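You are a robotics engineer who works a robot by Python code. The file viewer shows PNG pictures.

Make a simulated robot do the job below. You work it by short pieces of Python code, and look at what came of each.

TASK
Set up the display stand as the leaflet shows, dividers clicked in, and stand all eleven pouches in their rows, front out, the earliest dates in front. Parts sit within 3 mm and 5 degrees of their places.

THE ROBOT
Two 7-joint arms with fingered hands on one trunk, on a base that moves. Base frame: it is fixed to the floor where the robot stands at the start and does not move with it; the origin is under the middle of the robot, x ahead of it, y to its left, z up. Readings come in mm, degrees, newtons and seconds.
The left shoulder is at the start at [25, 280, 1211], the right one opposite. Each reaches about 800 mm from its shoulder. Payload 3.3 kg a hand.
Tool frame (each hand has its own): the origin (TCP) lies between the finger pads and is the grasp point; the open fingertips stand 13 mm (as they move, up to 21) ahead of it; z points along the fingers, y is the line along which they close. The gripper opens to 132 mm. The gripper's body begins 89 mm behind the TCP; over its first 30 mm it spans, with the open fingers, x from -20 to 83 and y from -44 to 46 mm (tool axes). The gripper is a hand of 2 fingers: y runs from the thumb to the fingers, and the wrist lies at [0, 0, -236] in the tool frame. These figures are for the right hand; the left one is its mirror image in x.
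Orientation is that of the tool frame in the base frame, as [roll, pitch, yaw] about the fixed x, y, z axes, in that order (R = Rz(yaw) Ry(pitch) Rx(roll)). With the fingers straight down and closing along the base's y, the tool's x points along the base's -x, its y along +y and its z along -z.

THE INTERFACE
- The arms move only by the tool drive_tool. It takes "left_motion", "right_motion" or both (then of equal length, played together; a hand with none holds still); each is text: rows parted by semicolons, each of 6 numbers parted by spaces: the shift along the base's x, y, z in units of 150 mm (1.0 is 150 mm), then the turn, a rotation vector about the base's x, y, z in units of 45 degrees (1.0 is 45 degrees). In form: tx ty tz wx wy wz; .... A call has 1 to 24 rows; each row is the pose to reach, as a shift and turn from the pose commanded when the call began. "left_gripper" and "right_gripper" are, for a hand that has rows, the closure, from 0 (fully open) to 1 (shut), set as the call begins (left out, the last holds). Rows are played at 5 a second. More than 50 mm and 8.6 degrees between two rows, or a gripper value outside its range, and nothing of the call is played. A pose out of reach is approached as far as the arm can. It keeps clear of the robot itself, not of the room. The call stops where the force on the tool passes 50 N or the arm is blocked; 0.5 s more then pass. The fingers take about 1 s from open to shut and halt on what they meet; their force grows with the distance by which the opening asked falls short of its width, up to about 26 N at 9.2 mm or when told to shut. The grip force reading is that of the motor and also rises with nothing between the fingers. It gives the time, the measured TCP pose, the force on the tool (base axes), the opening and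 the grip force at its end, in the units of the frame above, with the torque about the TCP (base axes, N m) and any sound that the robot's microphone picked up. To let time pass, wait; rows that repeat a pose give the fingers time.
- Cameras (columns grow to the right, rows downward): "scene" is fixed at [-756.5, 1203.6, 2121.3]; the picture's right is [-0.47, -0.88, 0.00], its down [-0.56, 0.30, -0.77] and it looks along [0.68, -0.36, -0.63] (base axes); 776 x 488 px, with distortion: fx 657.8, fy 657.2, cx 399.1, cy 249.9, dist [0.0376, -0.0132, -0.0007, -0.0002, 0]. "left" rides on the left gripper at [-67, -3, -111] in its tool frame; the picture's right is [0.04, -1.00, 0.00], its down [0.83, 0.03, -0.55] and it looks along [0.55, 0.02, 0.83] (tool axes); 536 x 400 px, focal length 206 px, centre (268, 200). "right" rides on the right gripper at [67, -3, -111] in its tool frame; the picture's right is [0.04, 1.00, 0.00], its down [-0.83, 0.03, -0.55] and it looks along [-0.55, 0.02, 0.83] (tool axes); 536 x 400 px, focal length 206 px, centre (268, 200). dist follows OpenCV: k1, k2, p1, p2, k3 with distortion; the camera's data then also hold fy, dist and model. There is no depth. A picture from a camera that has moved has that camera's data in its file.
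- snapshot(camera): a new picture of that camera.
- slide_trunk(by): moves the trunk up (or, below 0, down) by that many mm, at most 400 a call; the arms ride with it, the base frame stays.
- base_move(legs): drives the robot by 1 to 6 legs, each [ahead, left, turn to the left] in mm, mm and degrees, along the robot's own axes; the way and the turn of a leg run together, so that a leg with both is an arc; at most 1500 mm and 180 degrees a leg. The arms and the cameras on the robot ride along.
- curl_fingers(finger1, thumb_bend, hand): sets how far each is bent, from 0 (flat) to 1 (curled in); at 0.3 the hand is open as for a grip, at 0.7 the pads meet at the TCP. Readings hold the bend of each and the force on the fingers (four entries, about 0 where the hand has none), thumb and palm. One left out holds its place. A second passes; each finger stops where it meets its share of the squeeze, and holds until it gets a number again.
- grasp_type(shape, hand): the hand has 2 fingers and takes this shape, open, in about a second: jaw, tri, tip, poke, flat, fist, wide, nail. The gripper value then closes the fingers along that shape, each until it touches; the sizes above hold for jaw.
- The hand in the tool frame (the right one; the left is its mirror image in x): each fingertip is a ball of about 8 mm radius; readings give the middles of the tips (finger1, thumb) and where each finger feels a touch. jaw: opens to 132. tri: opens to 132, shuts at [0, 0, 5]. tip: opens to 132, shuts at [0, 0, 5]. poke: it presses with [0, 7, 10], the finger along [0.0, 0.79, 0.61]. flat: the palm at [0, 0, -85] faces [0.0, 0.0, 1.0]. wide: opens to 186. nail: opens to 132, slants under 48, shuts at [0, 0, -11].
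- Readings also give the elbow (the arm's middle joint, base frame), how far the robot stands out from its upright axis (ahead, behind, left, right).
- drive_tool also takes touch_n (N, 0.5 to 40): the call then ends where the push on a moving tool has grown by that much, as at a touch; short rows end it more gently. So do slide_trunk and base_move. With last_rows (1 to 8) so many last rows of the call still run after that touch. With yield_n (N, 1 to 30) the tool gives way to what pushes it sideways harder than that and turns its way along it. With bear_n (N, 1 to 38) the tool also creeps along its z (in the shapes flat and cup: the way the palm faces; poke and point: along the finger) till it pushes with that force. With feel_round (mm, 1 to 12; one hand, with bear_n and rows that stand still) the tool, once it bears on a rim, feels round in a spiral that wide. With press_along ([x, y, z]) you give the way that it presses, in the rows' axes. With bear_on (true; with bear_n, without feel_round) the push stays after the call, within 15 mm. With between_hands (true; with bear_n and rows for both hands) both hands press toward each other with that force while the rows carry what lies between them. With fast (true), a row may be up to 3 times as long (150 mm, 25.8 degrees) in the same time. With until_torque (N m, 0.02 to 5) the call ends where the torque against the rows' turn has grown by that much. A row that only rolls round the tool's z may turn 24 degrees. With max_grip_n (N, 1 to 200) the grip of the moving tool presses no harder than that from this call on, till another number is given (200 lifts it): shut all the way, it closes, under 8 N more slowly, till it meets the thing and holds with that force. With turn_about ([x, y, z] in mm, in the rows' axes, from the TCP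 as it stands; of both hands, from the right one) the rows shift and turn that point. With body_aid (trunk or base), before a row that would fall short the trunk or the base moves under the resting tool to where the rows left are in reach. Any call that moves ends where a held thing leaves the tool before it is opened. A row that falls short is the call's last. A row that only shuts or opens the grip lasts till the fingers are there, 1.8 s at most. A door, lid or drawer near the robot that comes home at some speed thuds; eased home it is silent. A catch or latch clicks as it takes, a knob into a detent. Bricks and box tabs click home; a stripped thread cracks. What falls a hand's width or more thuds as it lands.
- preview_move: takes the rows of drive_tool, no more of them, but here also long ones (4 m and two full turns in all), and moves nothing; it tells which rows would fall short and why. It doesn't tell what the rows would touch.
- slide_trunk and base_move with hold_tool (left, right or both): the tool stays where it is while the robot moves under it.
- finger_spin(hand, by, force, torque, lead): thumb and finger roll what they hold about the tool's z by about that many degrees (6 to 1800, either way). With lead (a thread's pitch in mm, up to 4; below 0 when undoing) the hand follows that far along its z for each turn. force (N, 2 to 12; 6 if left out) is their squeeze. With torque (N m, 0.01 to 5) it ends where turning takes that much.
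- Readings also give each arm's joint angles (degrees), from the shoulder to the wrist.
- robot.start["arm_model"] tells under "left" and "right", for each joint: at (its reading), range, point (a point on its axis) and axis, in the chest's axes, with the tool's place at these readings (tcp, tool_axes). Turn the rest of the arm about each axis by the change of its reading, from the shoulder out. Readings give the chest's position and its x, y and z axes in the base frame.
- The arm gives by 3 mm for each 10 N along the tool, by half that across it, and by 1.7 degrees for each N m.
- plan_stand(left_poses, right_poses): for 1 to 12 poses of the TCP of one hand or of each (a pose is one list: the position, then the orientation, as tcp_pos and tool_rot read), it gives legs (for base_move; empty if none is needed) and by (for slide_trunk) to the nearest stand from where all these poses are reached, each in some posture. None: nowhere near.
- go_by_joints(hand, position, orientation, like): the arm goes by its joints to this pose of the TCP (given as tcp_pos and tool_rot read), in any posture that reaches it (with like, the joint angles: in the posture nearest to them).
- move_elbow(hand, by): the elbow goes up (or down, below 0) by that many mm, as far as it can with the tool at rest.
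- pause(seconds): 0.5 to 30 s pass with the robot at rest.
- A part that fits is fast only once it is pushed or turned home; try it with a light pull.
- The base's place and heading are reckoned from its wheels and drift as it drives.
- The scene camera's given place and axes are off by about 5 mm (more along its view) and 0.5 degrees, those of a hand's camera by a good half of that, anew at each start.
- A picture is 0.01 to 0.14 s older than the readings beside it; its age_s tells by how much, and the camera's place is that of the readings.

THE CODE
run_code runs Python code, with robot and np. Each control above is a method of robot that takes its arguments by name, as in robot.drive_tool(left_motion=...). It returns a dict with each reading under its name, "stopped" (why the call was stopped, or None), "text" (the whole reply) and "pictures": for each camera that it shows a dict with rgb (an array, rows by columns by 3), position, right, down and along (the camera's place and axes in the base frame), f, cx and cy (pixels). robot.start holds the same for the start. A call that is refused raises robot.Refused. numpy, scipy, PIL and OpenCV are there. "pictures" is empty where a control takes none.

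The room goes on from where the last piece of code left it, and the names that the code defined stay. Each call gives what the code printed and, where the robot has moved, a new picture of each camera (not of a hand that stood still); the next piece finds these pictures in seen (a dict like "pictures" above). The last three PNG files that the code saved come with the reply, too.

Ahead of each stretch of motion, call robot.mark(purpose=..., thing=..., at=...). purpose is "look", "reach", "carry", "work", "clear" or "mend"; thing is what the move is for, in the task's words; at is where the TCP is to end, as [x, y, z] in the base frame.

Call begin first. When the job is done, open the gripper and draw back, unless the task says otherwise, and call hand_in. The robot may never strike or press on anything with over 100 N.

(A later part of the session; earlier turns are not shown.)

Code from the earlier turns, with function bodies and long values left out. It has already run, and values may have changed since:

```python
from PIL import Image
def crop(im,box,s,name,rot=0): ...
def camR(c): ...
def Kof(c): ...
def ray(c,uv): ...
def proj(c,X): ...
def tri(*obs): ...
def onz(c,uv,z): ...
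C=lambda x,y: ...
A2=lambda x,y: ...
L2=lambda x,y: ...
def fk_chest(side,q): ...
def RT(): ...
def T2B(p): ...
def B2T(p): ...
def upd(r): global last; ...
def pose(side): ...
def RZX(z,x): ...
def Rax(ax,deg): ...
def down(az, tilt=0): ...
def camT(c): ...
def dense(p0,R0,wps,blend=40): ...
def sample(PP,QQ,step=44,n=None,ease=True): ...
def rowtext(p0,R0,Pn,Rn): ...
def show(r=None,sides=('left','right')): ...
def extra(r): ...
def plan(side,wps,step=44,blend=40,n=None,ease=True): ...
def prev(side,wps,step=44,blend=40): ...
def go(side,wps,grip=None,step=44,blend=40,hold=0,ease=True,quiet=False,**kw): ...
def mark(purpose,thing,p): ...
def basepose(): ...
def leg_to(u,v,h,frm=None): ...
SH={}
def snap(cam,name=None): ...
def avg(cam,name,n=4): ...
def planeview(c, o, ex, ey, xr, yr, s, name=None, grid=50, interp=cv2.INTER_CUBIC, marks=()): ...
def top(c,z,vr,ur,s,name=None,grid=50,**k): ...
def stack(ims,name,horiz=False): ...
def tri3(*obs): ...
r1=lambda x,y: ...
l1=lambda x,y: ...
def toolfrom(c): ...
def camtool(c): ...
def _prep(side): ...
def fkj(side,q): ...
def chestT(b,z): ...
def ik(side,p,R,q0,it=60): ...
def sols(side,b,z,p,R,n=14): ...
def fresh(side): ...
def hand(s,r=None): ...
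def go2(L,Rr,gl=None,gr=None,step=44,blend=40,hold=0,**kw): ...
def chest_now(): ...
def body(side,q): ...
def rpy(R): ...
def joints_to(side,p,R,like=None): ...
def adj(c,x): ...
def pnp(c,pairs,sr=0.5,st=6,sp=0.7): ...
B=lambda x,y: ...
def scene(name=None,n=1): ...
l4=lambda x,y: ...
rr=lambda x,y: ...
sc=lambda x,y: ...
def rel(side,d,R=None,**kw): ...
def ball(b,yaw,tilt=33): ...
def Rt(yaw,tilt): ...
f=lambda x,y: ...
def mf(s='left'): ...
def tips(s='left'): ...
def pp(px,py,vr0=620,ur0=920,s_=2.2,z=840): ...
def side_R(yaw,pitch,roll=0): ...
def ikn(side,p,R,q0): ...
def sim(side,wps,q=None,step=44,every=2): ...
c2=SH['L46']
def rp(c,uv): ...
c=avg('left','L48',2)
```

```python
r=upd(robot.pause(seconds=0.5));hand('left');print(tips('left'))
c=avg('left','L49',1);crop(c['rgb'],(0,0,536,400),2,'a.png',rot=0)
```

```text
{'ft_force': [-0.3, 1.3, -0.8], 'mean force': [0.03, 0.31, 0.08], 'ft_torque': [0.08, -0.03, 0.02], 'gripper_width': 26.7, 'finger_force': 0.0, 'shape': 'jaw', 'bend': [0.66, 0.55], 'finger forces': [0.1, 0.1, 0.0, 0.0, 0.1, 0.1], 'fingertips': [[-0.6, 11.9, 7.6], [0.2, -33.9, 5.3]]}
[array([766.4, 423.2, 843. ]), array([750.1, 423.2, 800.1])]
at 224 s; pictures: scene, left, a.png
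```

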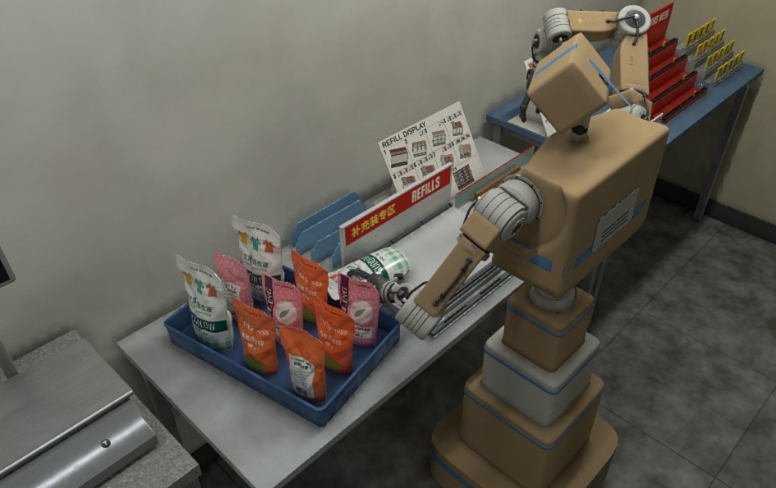

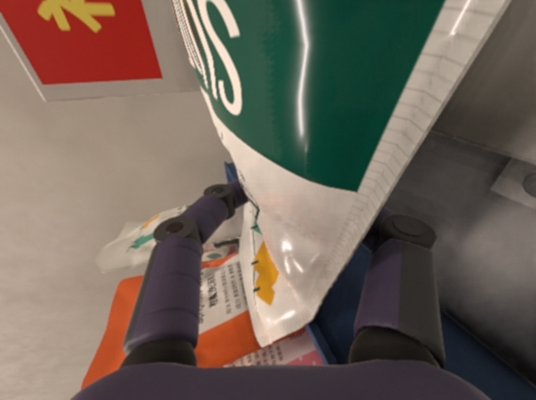

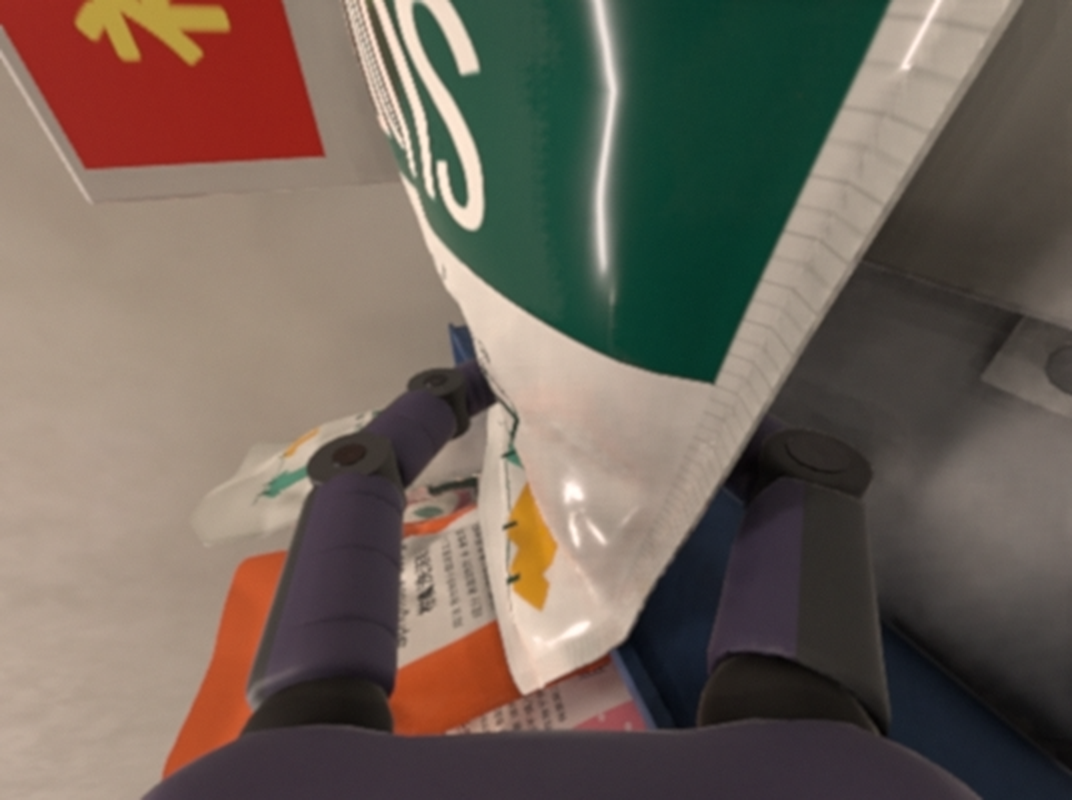

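```python
for i in range(3):
    r=upd(robot.pause(seconds=0.5));print(r['clock'],r['left_gripper_width'],r['left_finger_force'],r['left_bend'],r['left_fingertips'],mf())
c=avg('left','L49',1);crop(c['rgb'],(0,0,536,400),2,'a.png',rot=0)
```

```text
224.5 19.9 25.9 [0.72, 0.57] [[0.2, 3.9, 3.8], [0.5, -26.8, 3.8]] [ 0.9 -0.1  0. ]
225.1 14.1 26.1 [0.74, 0.6] [[0.1, -1.7, 2.3], [-0.5, -20.8, 1.9]] [ 2.5 -1.9 -0.1]
225.6 11.0 25.8 [0.74, 0.61] [[0.1, -1.7, 2.3], [0.0, -18.7, 2.0]] [ 2.  -2.3 -0.2]
at 226 s; pictures: scene, left, a.png
```

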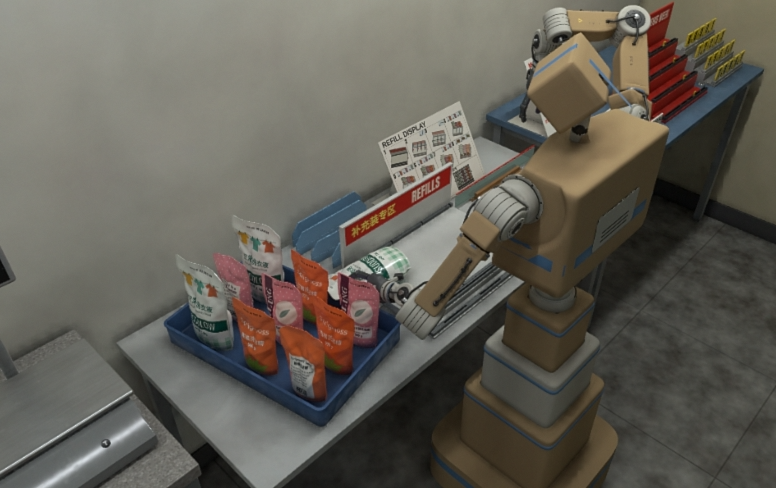

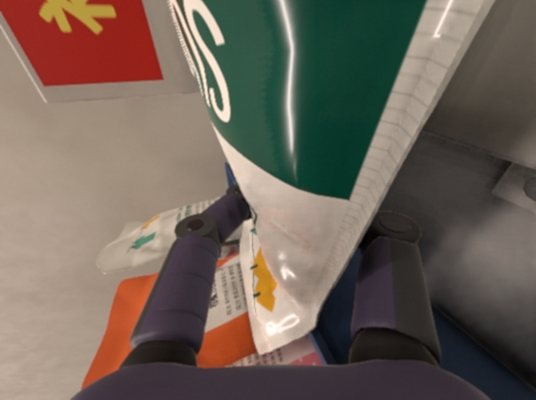

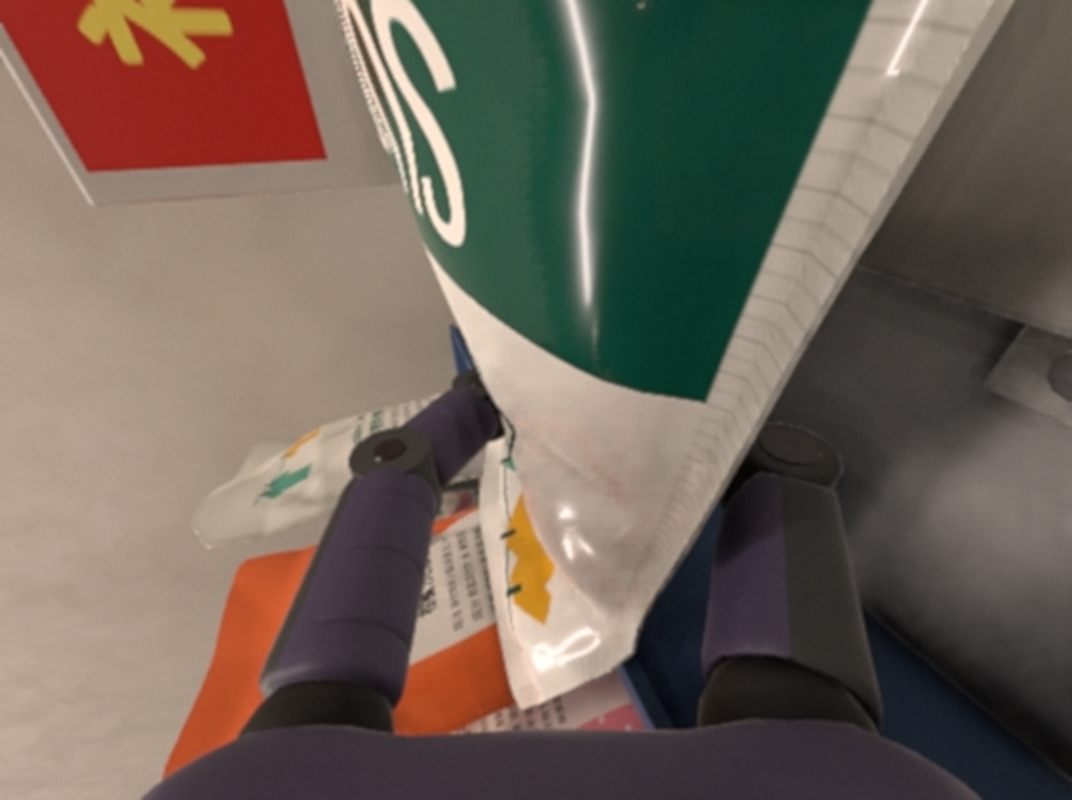

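```python
mark('mend','white pouch',(762,420,980))
r=go('left',[((757,420,885),side_R(2,15,25)),((759,420,945),side_R(3,10,65)),((762,420,980),side_R(4,7,90))],step=26,blend=30)
hand('left');print(tips('left'))
c=snap('left','L50');s=scene('S11')
crop(s['rgb'],(260,170,460,360),5,'b.png')
```

```text
>> left joints allow a turn about the tool's z of: [110.0, -240.0]
t 230.9 stopped: None {}
left p [761.4 422.4 979.3] z [0.99, 0.071, -0.122] x [0.122, 0.006, 0.993] F [ -0.1  -0.6 -10.8] M [-0.19, -0.03, 0.05] w 7.6 gf 25.8 
   q [24.7, 50.1, -83.8, 112.9, 72.9, -32.0, -60.1] elbow [ 396.7  580.8 1081.5]
{'ft_force': [0.1, -0.6, -10.8], 'ft_torque': [-0.17, -0.09, 0.05], 'gripper_width': 7.6, 'finger_force': 25.8, 'shape': 'jaw', 'bend': [0.73, 0.62], 'finger forces': [0.0, 0.1, 0.0, 0.0, 0.1, 0.0], 'fingertips': [[-0.3, -0.3, 6.7], [-0.3, -16.3, 1.8]]}
[array([768. , 423.2, 978.2]), array([762. , 438.8, 978.8])]
at 231 s; pictures: scene, left, b.png
```

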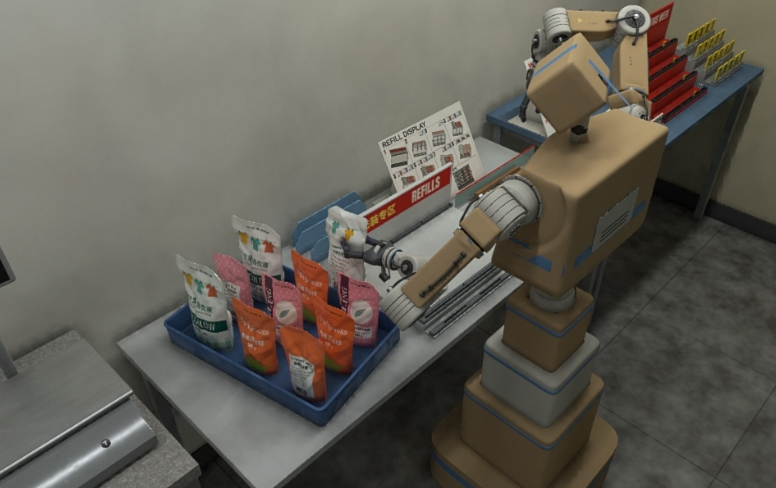

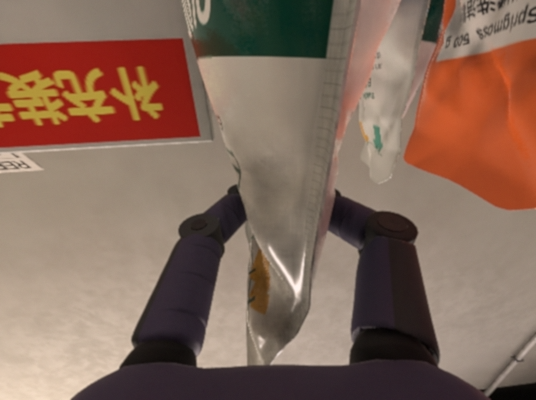

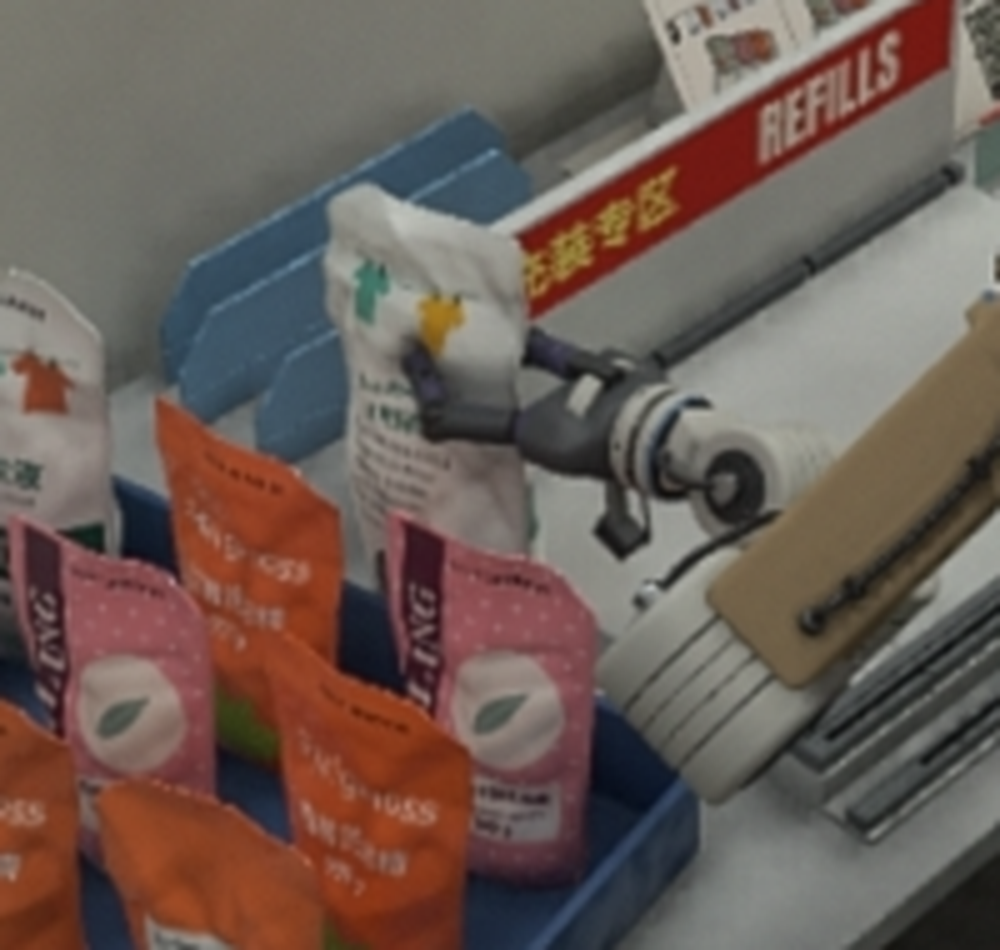

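```python
c=snap('left','L51');s=scene('S12');cr=snap('right','R18')
stack([Image.fromarray(SH['L50']['rgb']),Image.fromarray(c['rgb'])],'a.png',True)
crop(s['rgb'],(260,170,460,360),5,'b.png')
print(np.abs(SH['L50']['rgb'].astype(int)-c['rgb']).mean())
```

```text
9.082384950248755
at 234 s; pictures: a.png, b.png
```

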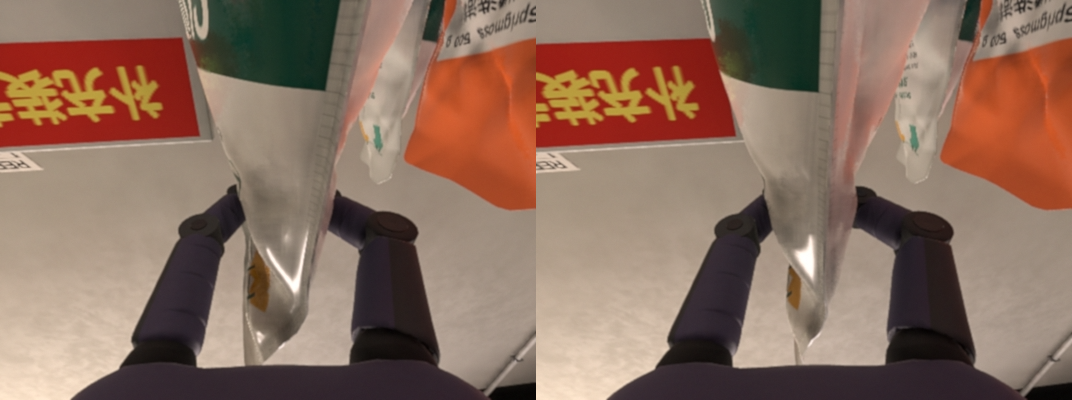

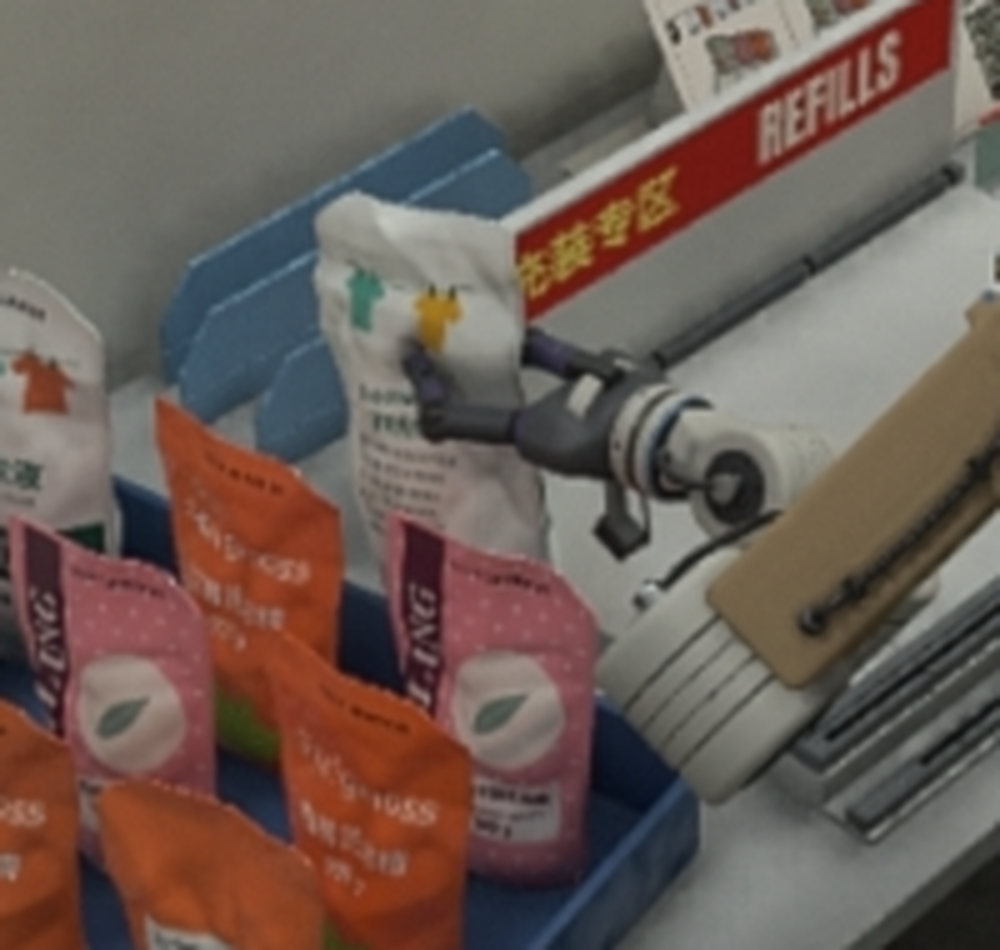

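```python
mark('carry','white pouch',(790,423,925))
r=go('left',[((788,423,972),side_R(8,6,90)),((790,423,915),side_R(8,6,90))],step=12,blend=15,touch_n=8.5)
hand('left');print(tips('left'))
r=upd(robot.pause(seconds=0.5));print(mf())
c=snap('left','L52');s=scene('S13')
crop(s['rgb'],(260,170,460,360),5,'b.png')
```

```text
>> left joints allow a turn about the tool's z of: [120.0, -270.0]
  >> stopped in row 7 (left hand): the force on the tool changed by as much as was asked; the commanded pose now lies on the row's line, as far along as the tool got
t 237.1 stopped: stopped in row 7 (left hand): the force on the tool changed by as much as was asked; the commanded pose now lies on the row's line, as far along as the tool got {}
left p [790. 423. 941.] z [0.985, 0.135, -0.108] x [0.107, 0.014, 0.994] F [-1.1  0.2 -2.1] M [0.0, -0.03, 0.03] w 6.8 gf 26.3 
   q [24.5, 41.6, -81.4, 96.8, 70.4, -30.2, -53.4] elbow [ 407.5  547.8 1053.5]
{'ft_force': [-1.1, -0.1, -2.1], 'ft_torque': [0.01, -0.03, 0.03], 'gripper_width': 6.8, 'finger_force': 26.3, 'shape': 'jaw', 'bend': [0.72, 0.62], 'finger forces': [0.0, 0.1, 0.0, 0.0, 0.0, 0.1], 'fingertips': [[-0.1, 2.2, 7.3], [-0.1, -15.8, 0.7]]}
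[array([797.5, 421.8, 940.1]), array([788.5, 438.7, 940.8])]
[-1.  -0.1 -1.7]
at 238 s; pictures: scene, left, b.png
```

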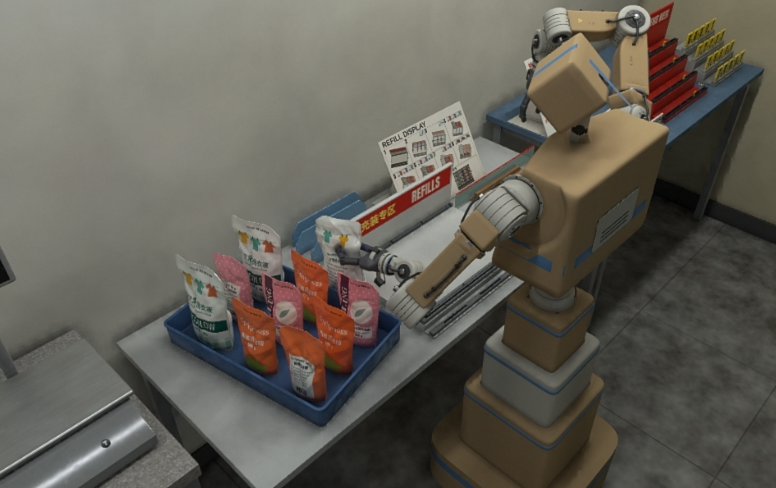

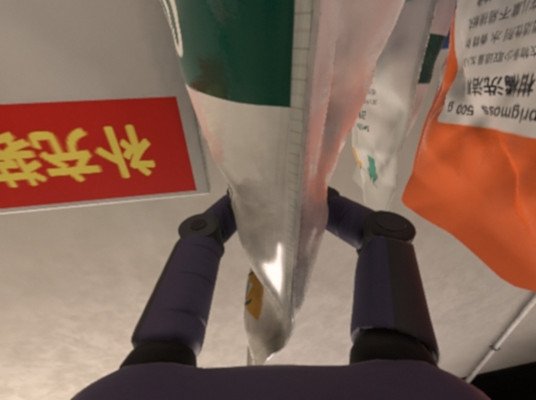

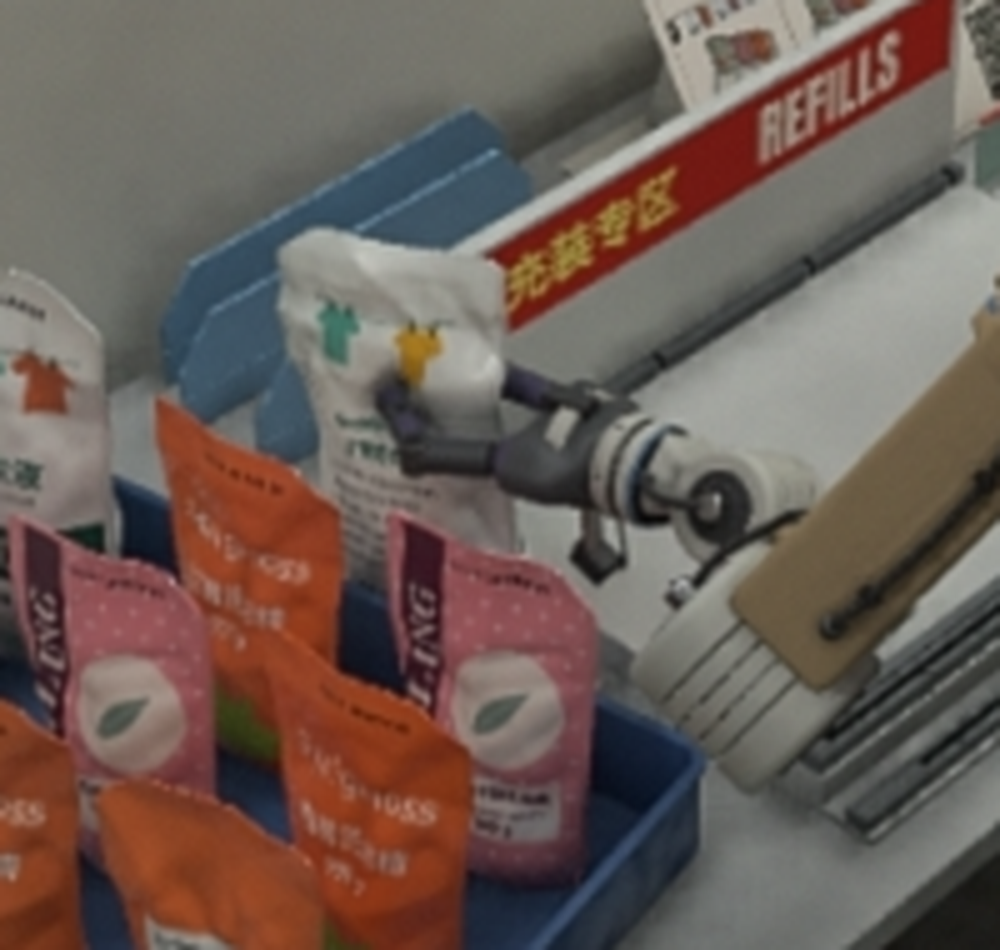

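```python
s=SH['S13']
def onv(c,uv,v): 
    d=ray(c,uv);return c['position']+d*(v-c['position'][1])/d[1]
def onu(c,uv,u): 
    d=ray(c,uv);return c['position']+d*(u-c['position'][0])/d[0]
print(onv(s,(260+500/5,170+262/5),422),onv(s,(260+400/5,170+243/5),430),onv(s,(260+285/5,170+245/5),440))
zt=onv(s,(260+400/5,170+243/5),430)[2]
if zt<1042:
    mark('clear','white pouch',(790,428,938))
    r=go('left',[((790,427,938),side_R(8,6,90))],grip=0.5,hold=3)
    hand('left')
    c=snap('left','L53');s=scene('S14')
    crop(s['rgb'],(260,170,460,360),5,'b.png')
```

```text
[ 710.5  422.  1070.4] [ 782.9  430.  1051. ] [ 872.8  440.  1009.7]
at 238 s; pictures: none, as the robot has not moved
```

```python
c=SH['L52']
for u_ in (720,730,740): print(onu(c,(290,105),u_))
cr=snap('right','R18');crop(cr['rgb'],(400,60,536,260),5,'a.png')
```

```text
[720.  418.6 888.9]
[730.  420.9 889.4]
[740.  423.2 889.9]
at 238 s; pictures: a.png
```

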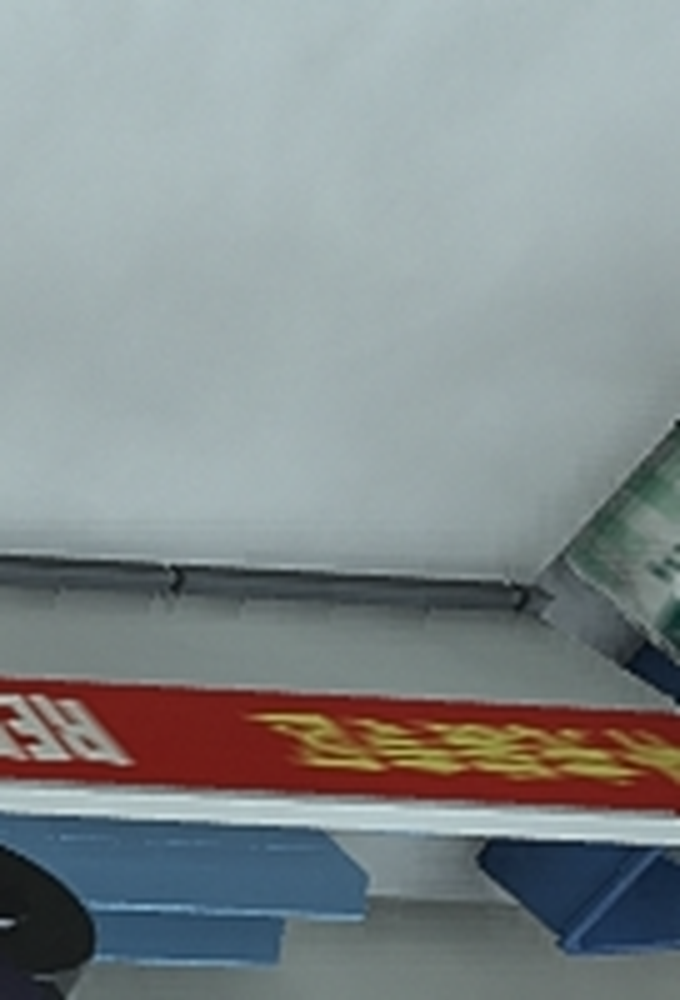

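```python
mark('clear','white pouch',(789,427,937))
r=go('left',[((789,427,937),side_R(8,6,90))],grip=0.48,hold=3)
hand('left')
c=snap('left','L53');s=scene('S14')
crop(s['rgb'],(260,170,460,360),5,'b.png')
```

```text
>> left joints allow a turn about the tool's z of: [120.0, -270.0]
t 239.5 stopped: None {}
left p [787.8 426.2 937.9] z [0.986, 0.135, -0.098] x [0.097, 0.013, 0.995] F [0.4 0.4 0.2] M [-0.0, -0.01, 0.03] w 70.7 gf 0.2 
   q [23.9, 41.6, -81.4, 95.5, 70.5, -28.8, -52.2] elbow [ 404.8  546.5 1052.1]
{'ft_force': [0.3, 0.5, 0.2], 'mean force': [-0.59, 0.24, 0.12], 'ft_torque': [0.0, -0.01, 0.03], 'gripper_width': 70.7, 'finger_force': 0.2, 'shape': 'jaw', 'bend': [0.49, 0.48], 'finger forces': [0.1, 0.1, 0.0, 0.1, 0.0, 0.1], 'fingertips': [[-0.2, 43.0, 5.2], [-0.3, -44.2, 4.2]]}
at 240 s; pictures: scene, left, b.png
```

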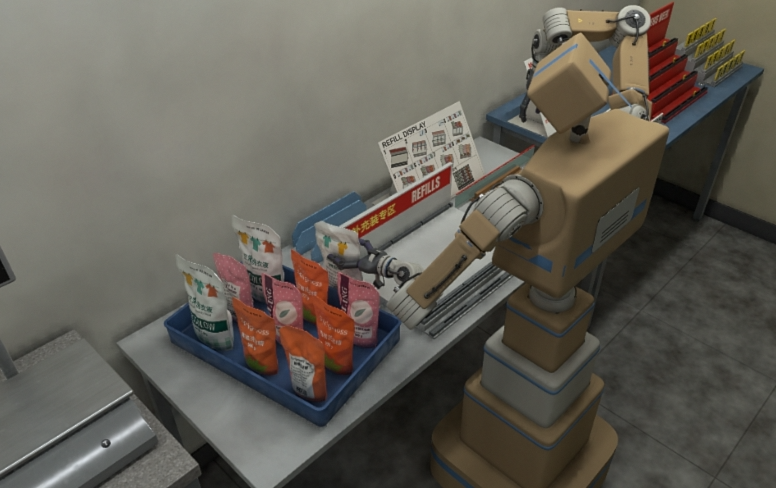

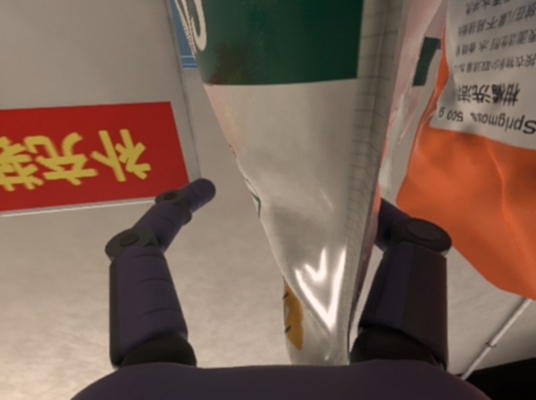

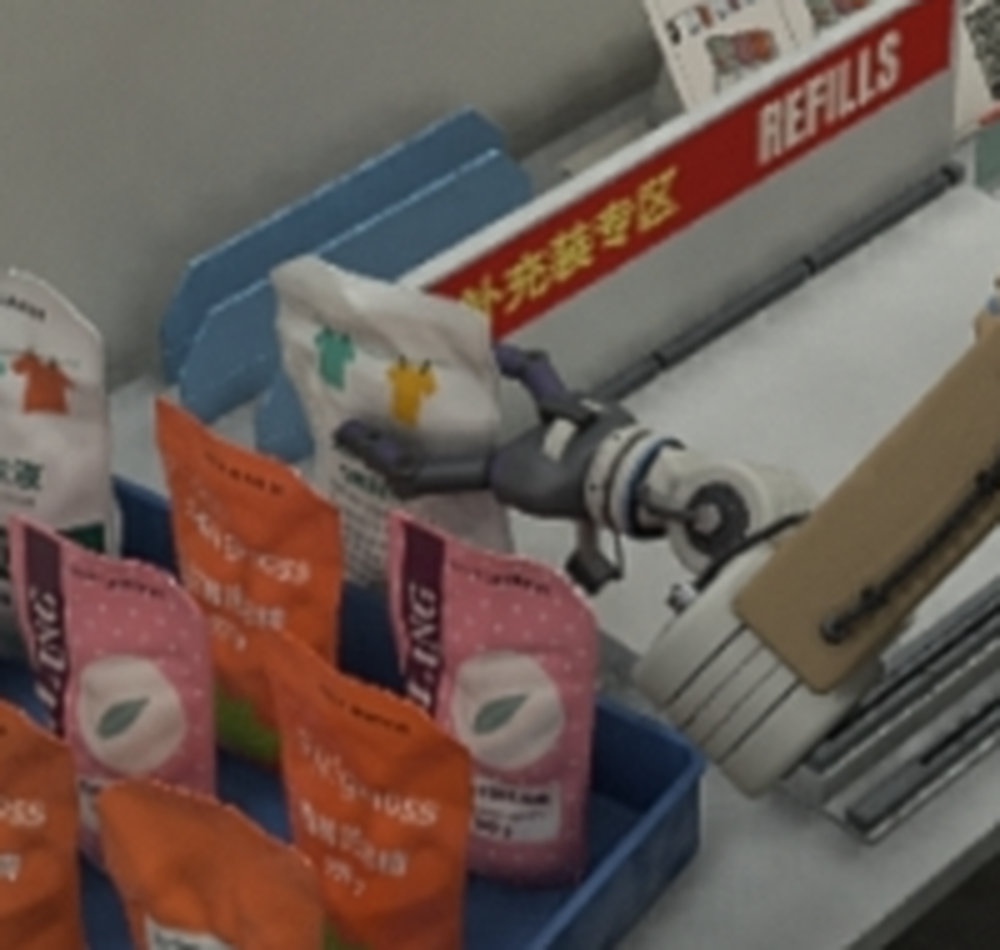

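```python
c=snap('left','L54');s=scene('S15');cr=snap('right','R19')
stack([Image.fromarray(SH['L53']['rgb']),Image.fromarray(c['rgb'])],'a.png',True)
crop(s['rgb'],(260,170,460,360),5,'b.png');crop(cr['rgb'],(400,60,536,260),5,'c.png')
```

```text
at 240 s; pictures: a.png, b.png, c.png
```

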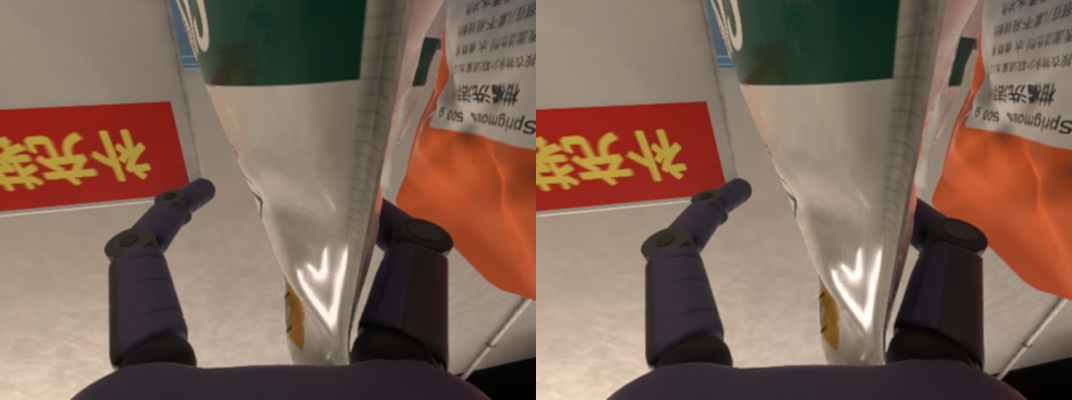

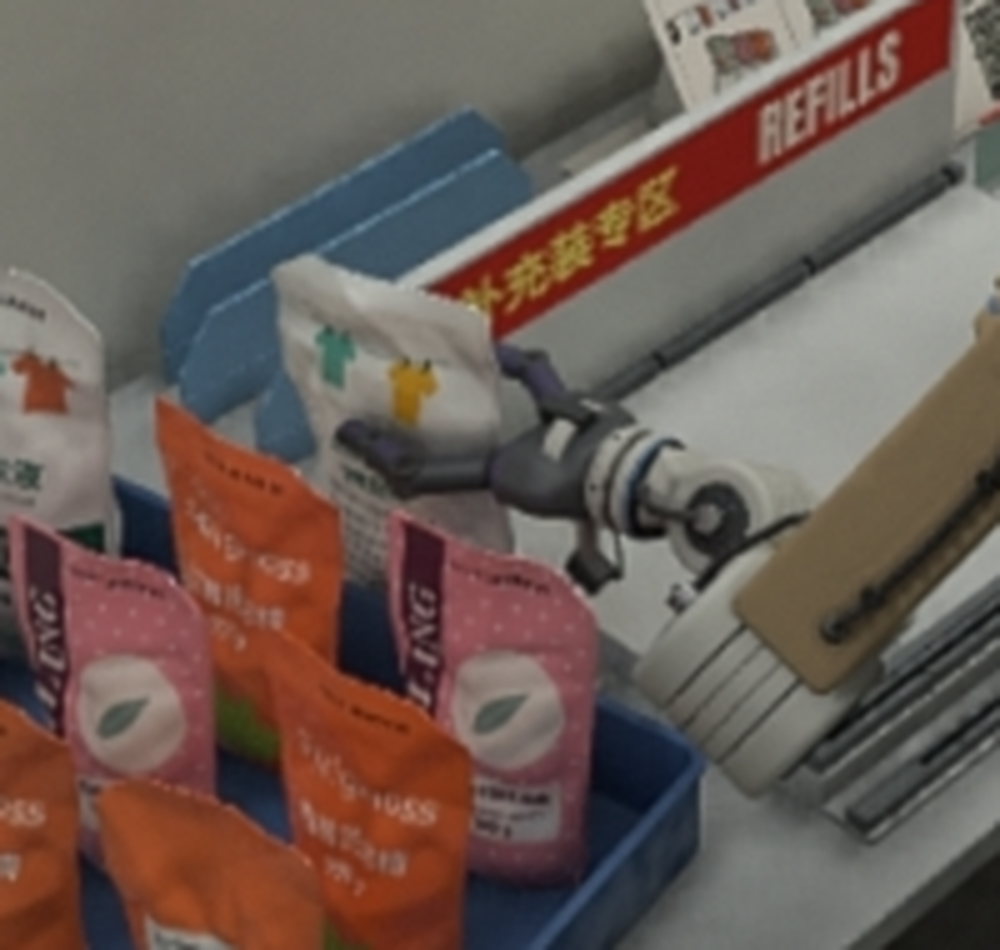

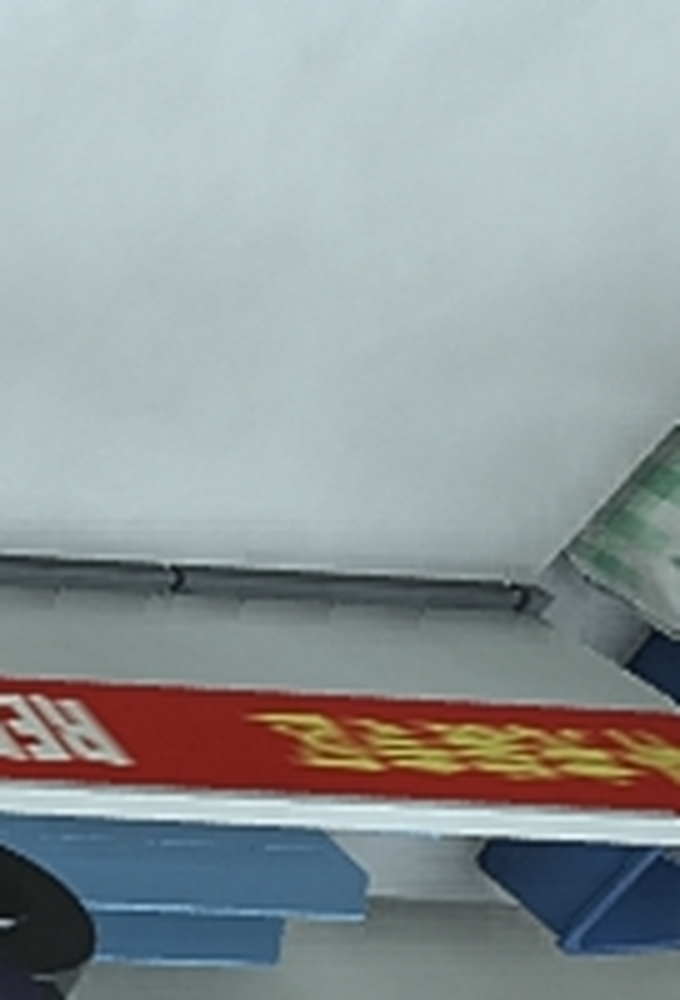

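```python
c=SH['L54']
for uv in [(372,0),(360,80),(352,200),(345,330)]: print(onu(c,uv,720))
for k,v in SH.items():
    if 'position' in v and k[0] in 'LR': print(k,np.round(v['position']),np.round(v['along'],2))
```

```text
[720.  438.8 868.9]
[720.  438.7 881.5]
[720.  441.5 910.6]
[720.  448.3 973.9]
R0 [ 213.  -39. 1297.] [ 0.5 -0.1 -0.8]
L0 [ 478.  204. 1278.] [-0.5  0.2 -0.8]
R1 [ 498.  124. 1298.] [ 0.6  0.  -0.8]
L1 [ 676.  437. 1278.] [-0.6  0.  -0.8]
R2 [ 781. -195. 1012.] [ 1.   0.  -0.3]
R3 [ 716. -152. 1098.] [ 0.8  0.  -0.6]
R4 [ 654.  -35. 1027.] [ 0.7 -0.1 -0.7]
R5 [ 654.  -35. 1027.] [ 0.7 -0.1 -0.7]
L2 [ 675.  434. 1278.] [-0.6  0.  -0.8]
R6 [619. -48. 906.] [ 0.7 -0.1 -0.7]
R7 [ 558.  -41. 1028.] [ 0.9 -0.1 -0.3]
L3 [ 675.  434. 1278.] [-0.6  0.  -0.8]
R8 [ 534. -249. 1084.] [ 0.7 -0.  -0.7]
R9 [ 506. -258. 1064.] [ 0.7  0.  -0.8]
R10 [ 545. -282. 1053.] [ 0.7  0.  -0.7]
R11 [ 561. -287. 1046.] [ 0.7  0.  -0.7]
R12 [ 558. -249. 1063.] [ 0.7  0.  -0.7]
R13 [ 559. -255. 1088.] [ 0.7  0.  -0.7]
R14 [ 564. -259. 1203.] [ 0.6  0.  -0.8]
L4 [ 631.  403. 1187.] [ 0.5 -0.3 -0.8]
L5 [634. 413. 927.] [ 0.5 -0.5 -0.7]
L6 [633. 386. 914.] [ 0.5 -0.5 -0.7]
L7 [629. 347. 922.] [ 0.5 -0.3 -0.8]
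L8 [631. 386. 910.] [ 0.5 -0.3 -0.8]
L9 [636. 475. 932.] [ 0.5 -0.5 -0.7]
L10 [635. 444. 905.] [ 0.5 -0.5 -0.7]
L11 [605. 441. 909.] [ 0.6 -0.5 -0.7]
L12 [604. 436. 915.] [ 0.6 -0.5 -0.7]
L13 [ 622.  279. 1128.] [ 0.6 -0.1 -0.8]
L14 [ 633.  251. 1172.] [ 0.6 -0.  -0.8]
L15 [ 628.  234. 1160.] [ 0.6 -0.  -0.8]
L16 [ 629.  169. 1158.] [ 0.6  0.1 -0.8]
L17 [ 624.  195. 1103.] [ 0.6  0.1 -0.8]
L18 [ 585.  402. 1001.] [ 0.6  0.1 -0.8]
L19 [585. 408. 960.] [ 0.6 -0.3 -0.7]
L20 [588. 412. 915.] [ 0.6 -0.4 -0.6]
L21 [595. 361. 932.] [ 0.7  0.3 -0.7]
L22 [616. 344. 896.] [ 0.7  0.3 -0.7]
L23 [614. 333. 918.] [ 0.7  0.3 -0.7]
L24 [590. 405. 917.] [ 0.6 -0.4 -0.6]
L25 [590. 406. 917.] [ 0.6 -0.4 -0.7]
L26 [ 609.  321. 1057.] [ 0.6 -0.1 -0.8]
L27 [ 645.  136. 1168.] [ 0.6  0.1 -0.8]
L28 [ 646.  137. 1169.] [ 0.6  0.1 -0.8]
R15 [ 565. -259. 1203.] [ 0.6  0.  -0.8]
L29 [ 635.  129. 1114.] [ 0.6  0.1 -0.8]
L30 [617. 372. 925.] [ 0.7  0.3 -0.7]
L31 [604. 417. 915.] [ 0.6 -0.4 -0.6]
L32 [607. 415. 921.] [ 0.6 -0.3 -0.7]
L33 [612. 377. 923.] [ 0.6 -0.1 -0.8]
L34 [610. 387. 921.] [ 0.6 -0.1 -0.8]
L35 [606. 416. 905.] [ 0.6 -0.3 -0.8]
L36 [603. 430. 896.] [ 0.6 -0.4 -0.7]
L37 [614. 381. 916.] [ 0.6  0.3 -0.7]
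L38 [609. 351. 906.] [ 0.7  0.3 -0.7]
L39 [604. 426. 909.] [ 0.6 -0.5 -0.6]
L40 [604. 425. 916.] [ 0.6 -0.5 -0.6]
L41 [604. 424. 917.] [ 0.6 -0.5 -0.6]
L42 [604. 424. 917.] [ 0.6 -0.5 -0.6]
L43 [ 632.  220. 1205.] [ 0.6  0.  -0.8]
L44 [ 630.  221. 1210.] [ 0.6  0.  -0.8]
R16 [ 566. -259. 1263.] [ 0.6  0.  -0.8]
L45 [ 631.  221. 1210.] [ 0.6  0.  -0.8]
R17 [ 565. -260. 1263.] [ 0.6  0.  -0.8]
L46 [550. 341. 928.] [ 0.8  0.6 -0.3]
L47 [649. 352. 868.] [ 0.8  0.6 -0.3]
L48 [652. 354. 867.] [ 0.8  0.6 -0.2]
L49 [654. 352. 866.] [ 0.8  0.6 -0.2]
L50 [645. 415. 928.] [0.9 0.  0.4]
L51 [645. 416. 927.] [0.9 0.  0.4]
R18 [ 565. -259. 1263.] [ 0.6  0.  -0.8]
L52 [673. 408. 886.] [0.9 0.1 0.5]
L53 [673. 413. 883.] [0.9 0.1 0.5]
L54 [673. 413. 883.] [0.9 0.1 0.5]
R19 [ 565. -259. 1263.] [ 0.6  0.  -0.8]
at 240 s; pictures: none, as the robot has not moved
```

```python
crop(SH['R2']['rgb'],(0,0,536,400),2.6,'a.png',rot=180)
crop(SH['R1']['rgb'],(0,0,536,400),2.6,'b.png',rot=180)
crop(SH['R3']['rgb'],(0,0,536,400),2.6,'c.png',rot=180)
```

```text
at 240 s; pictures: a.png, b.png, c.png
```

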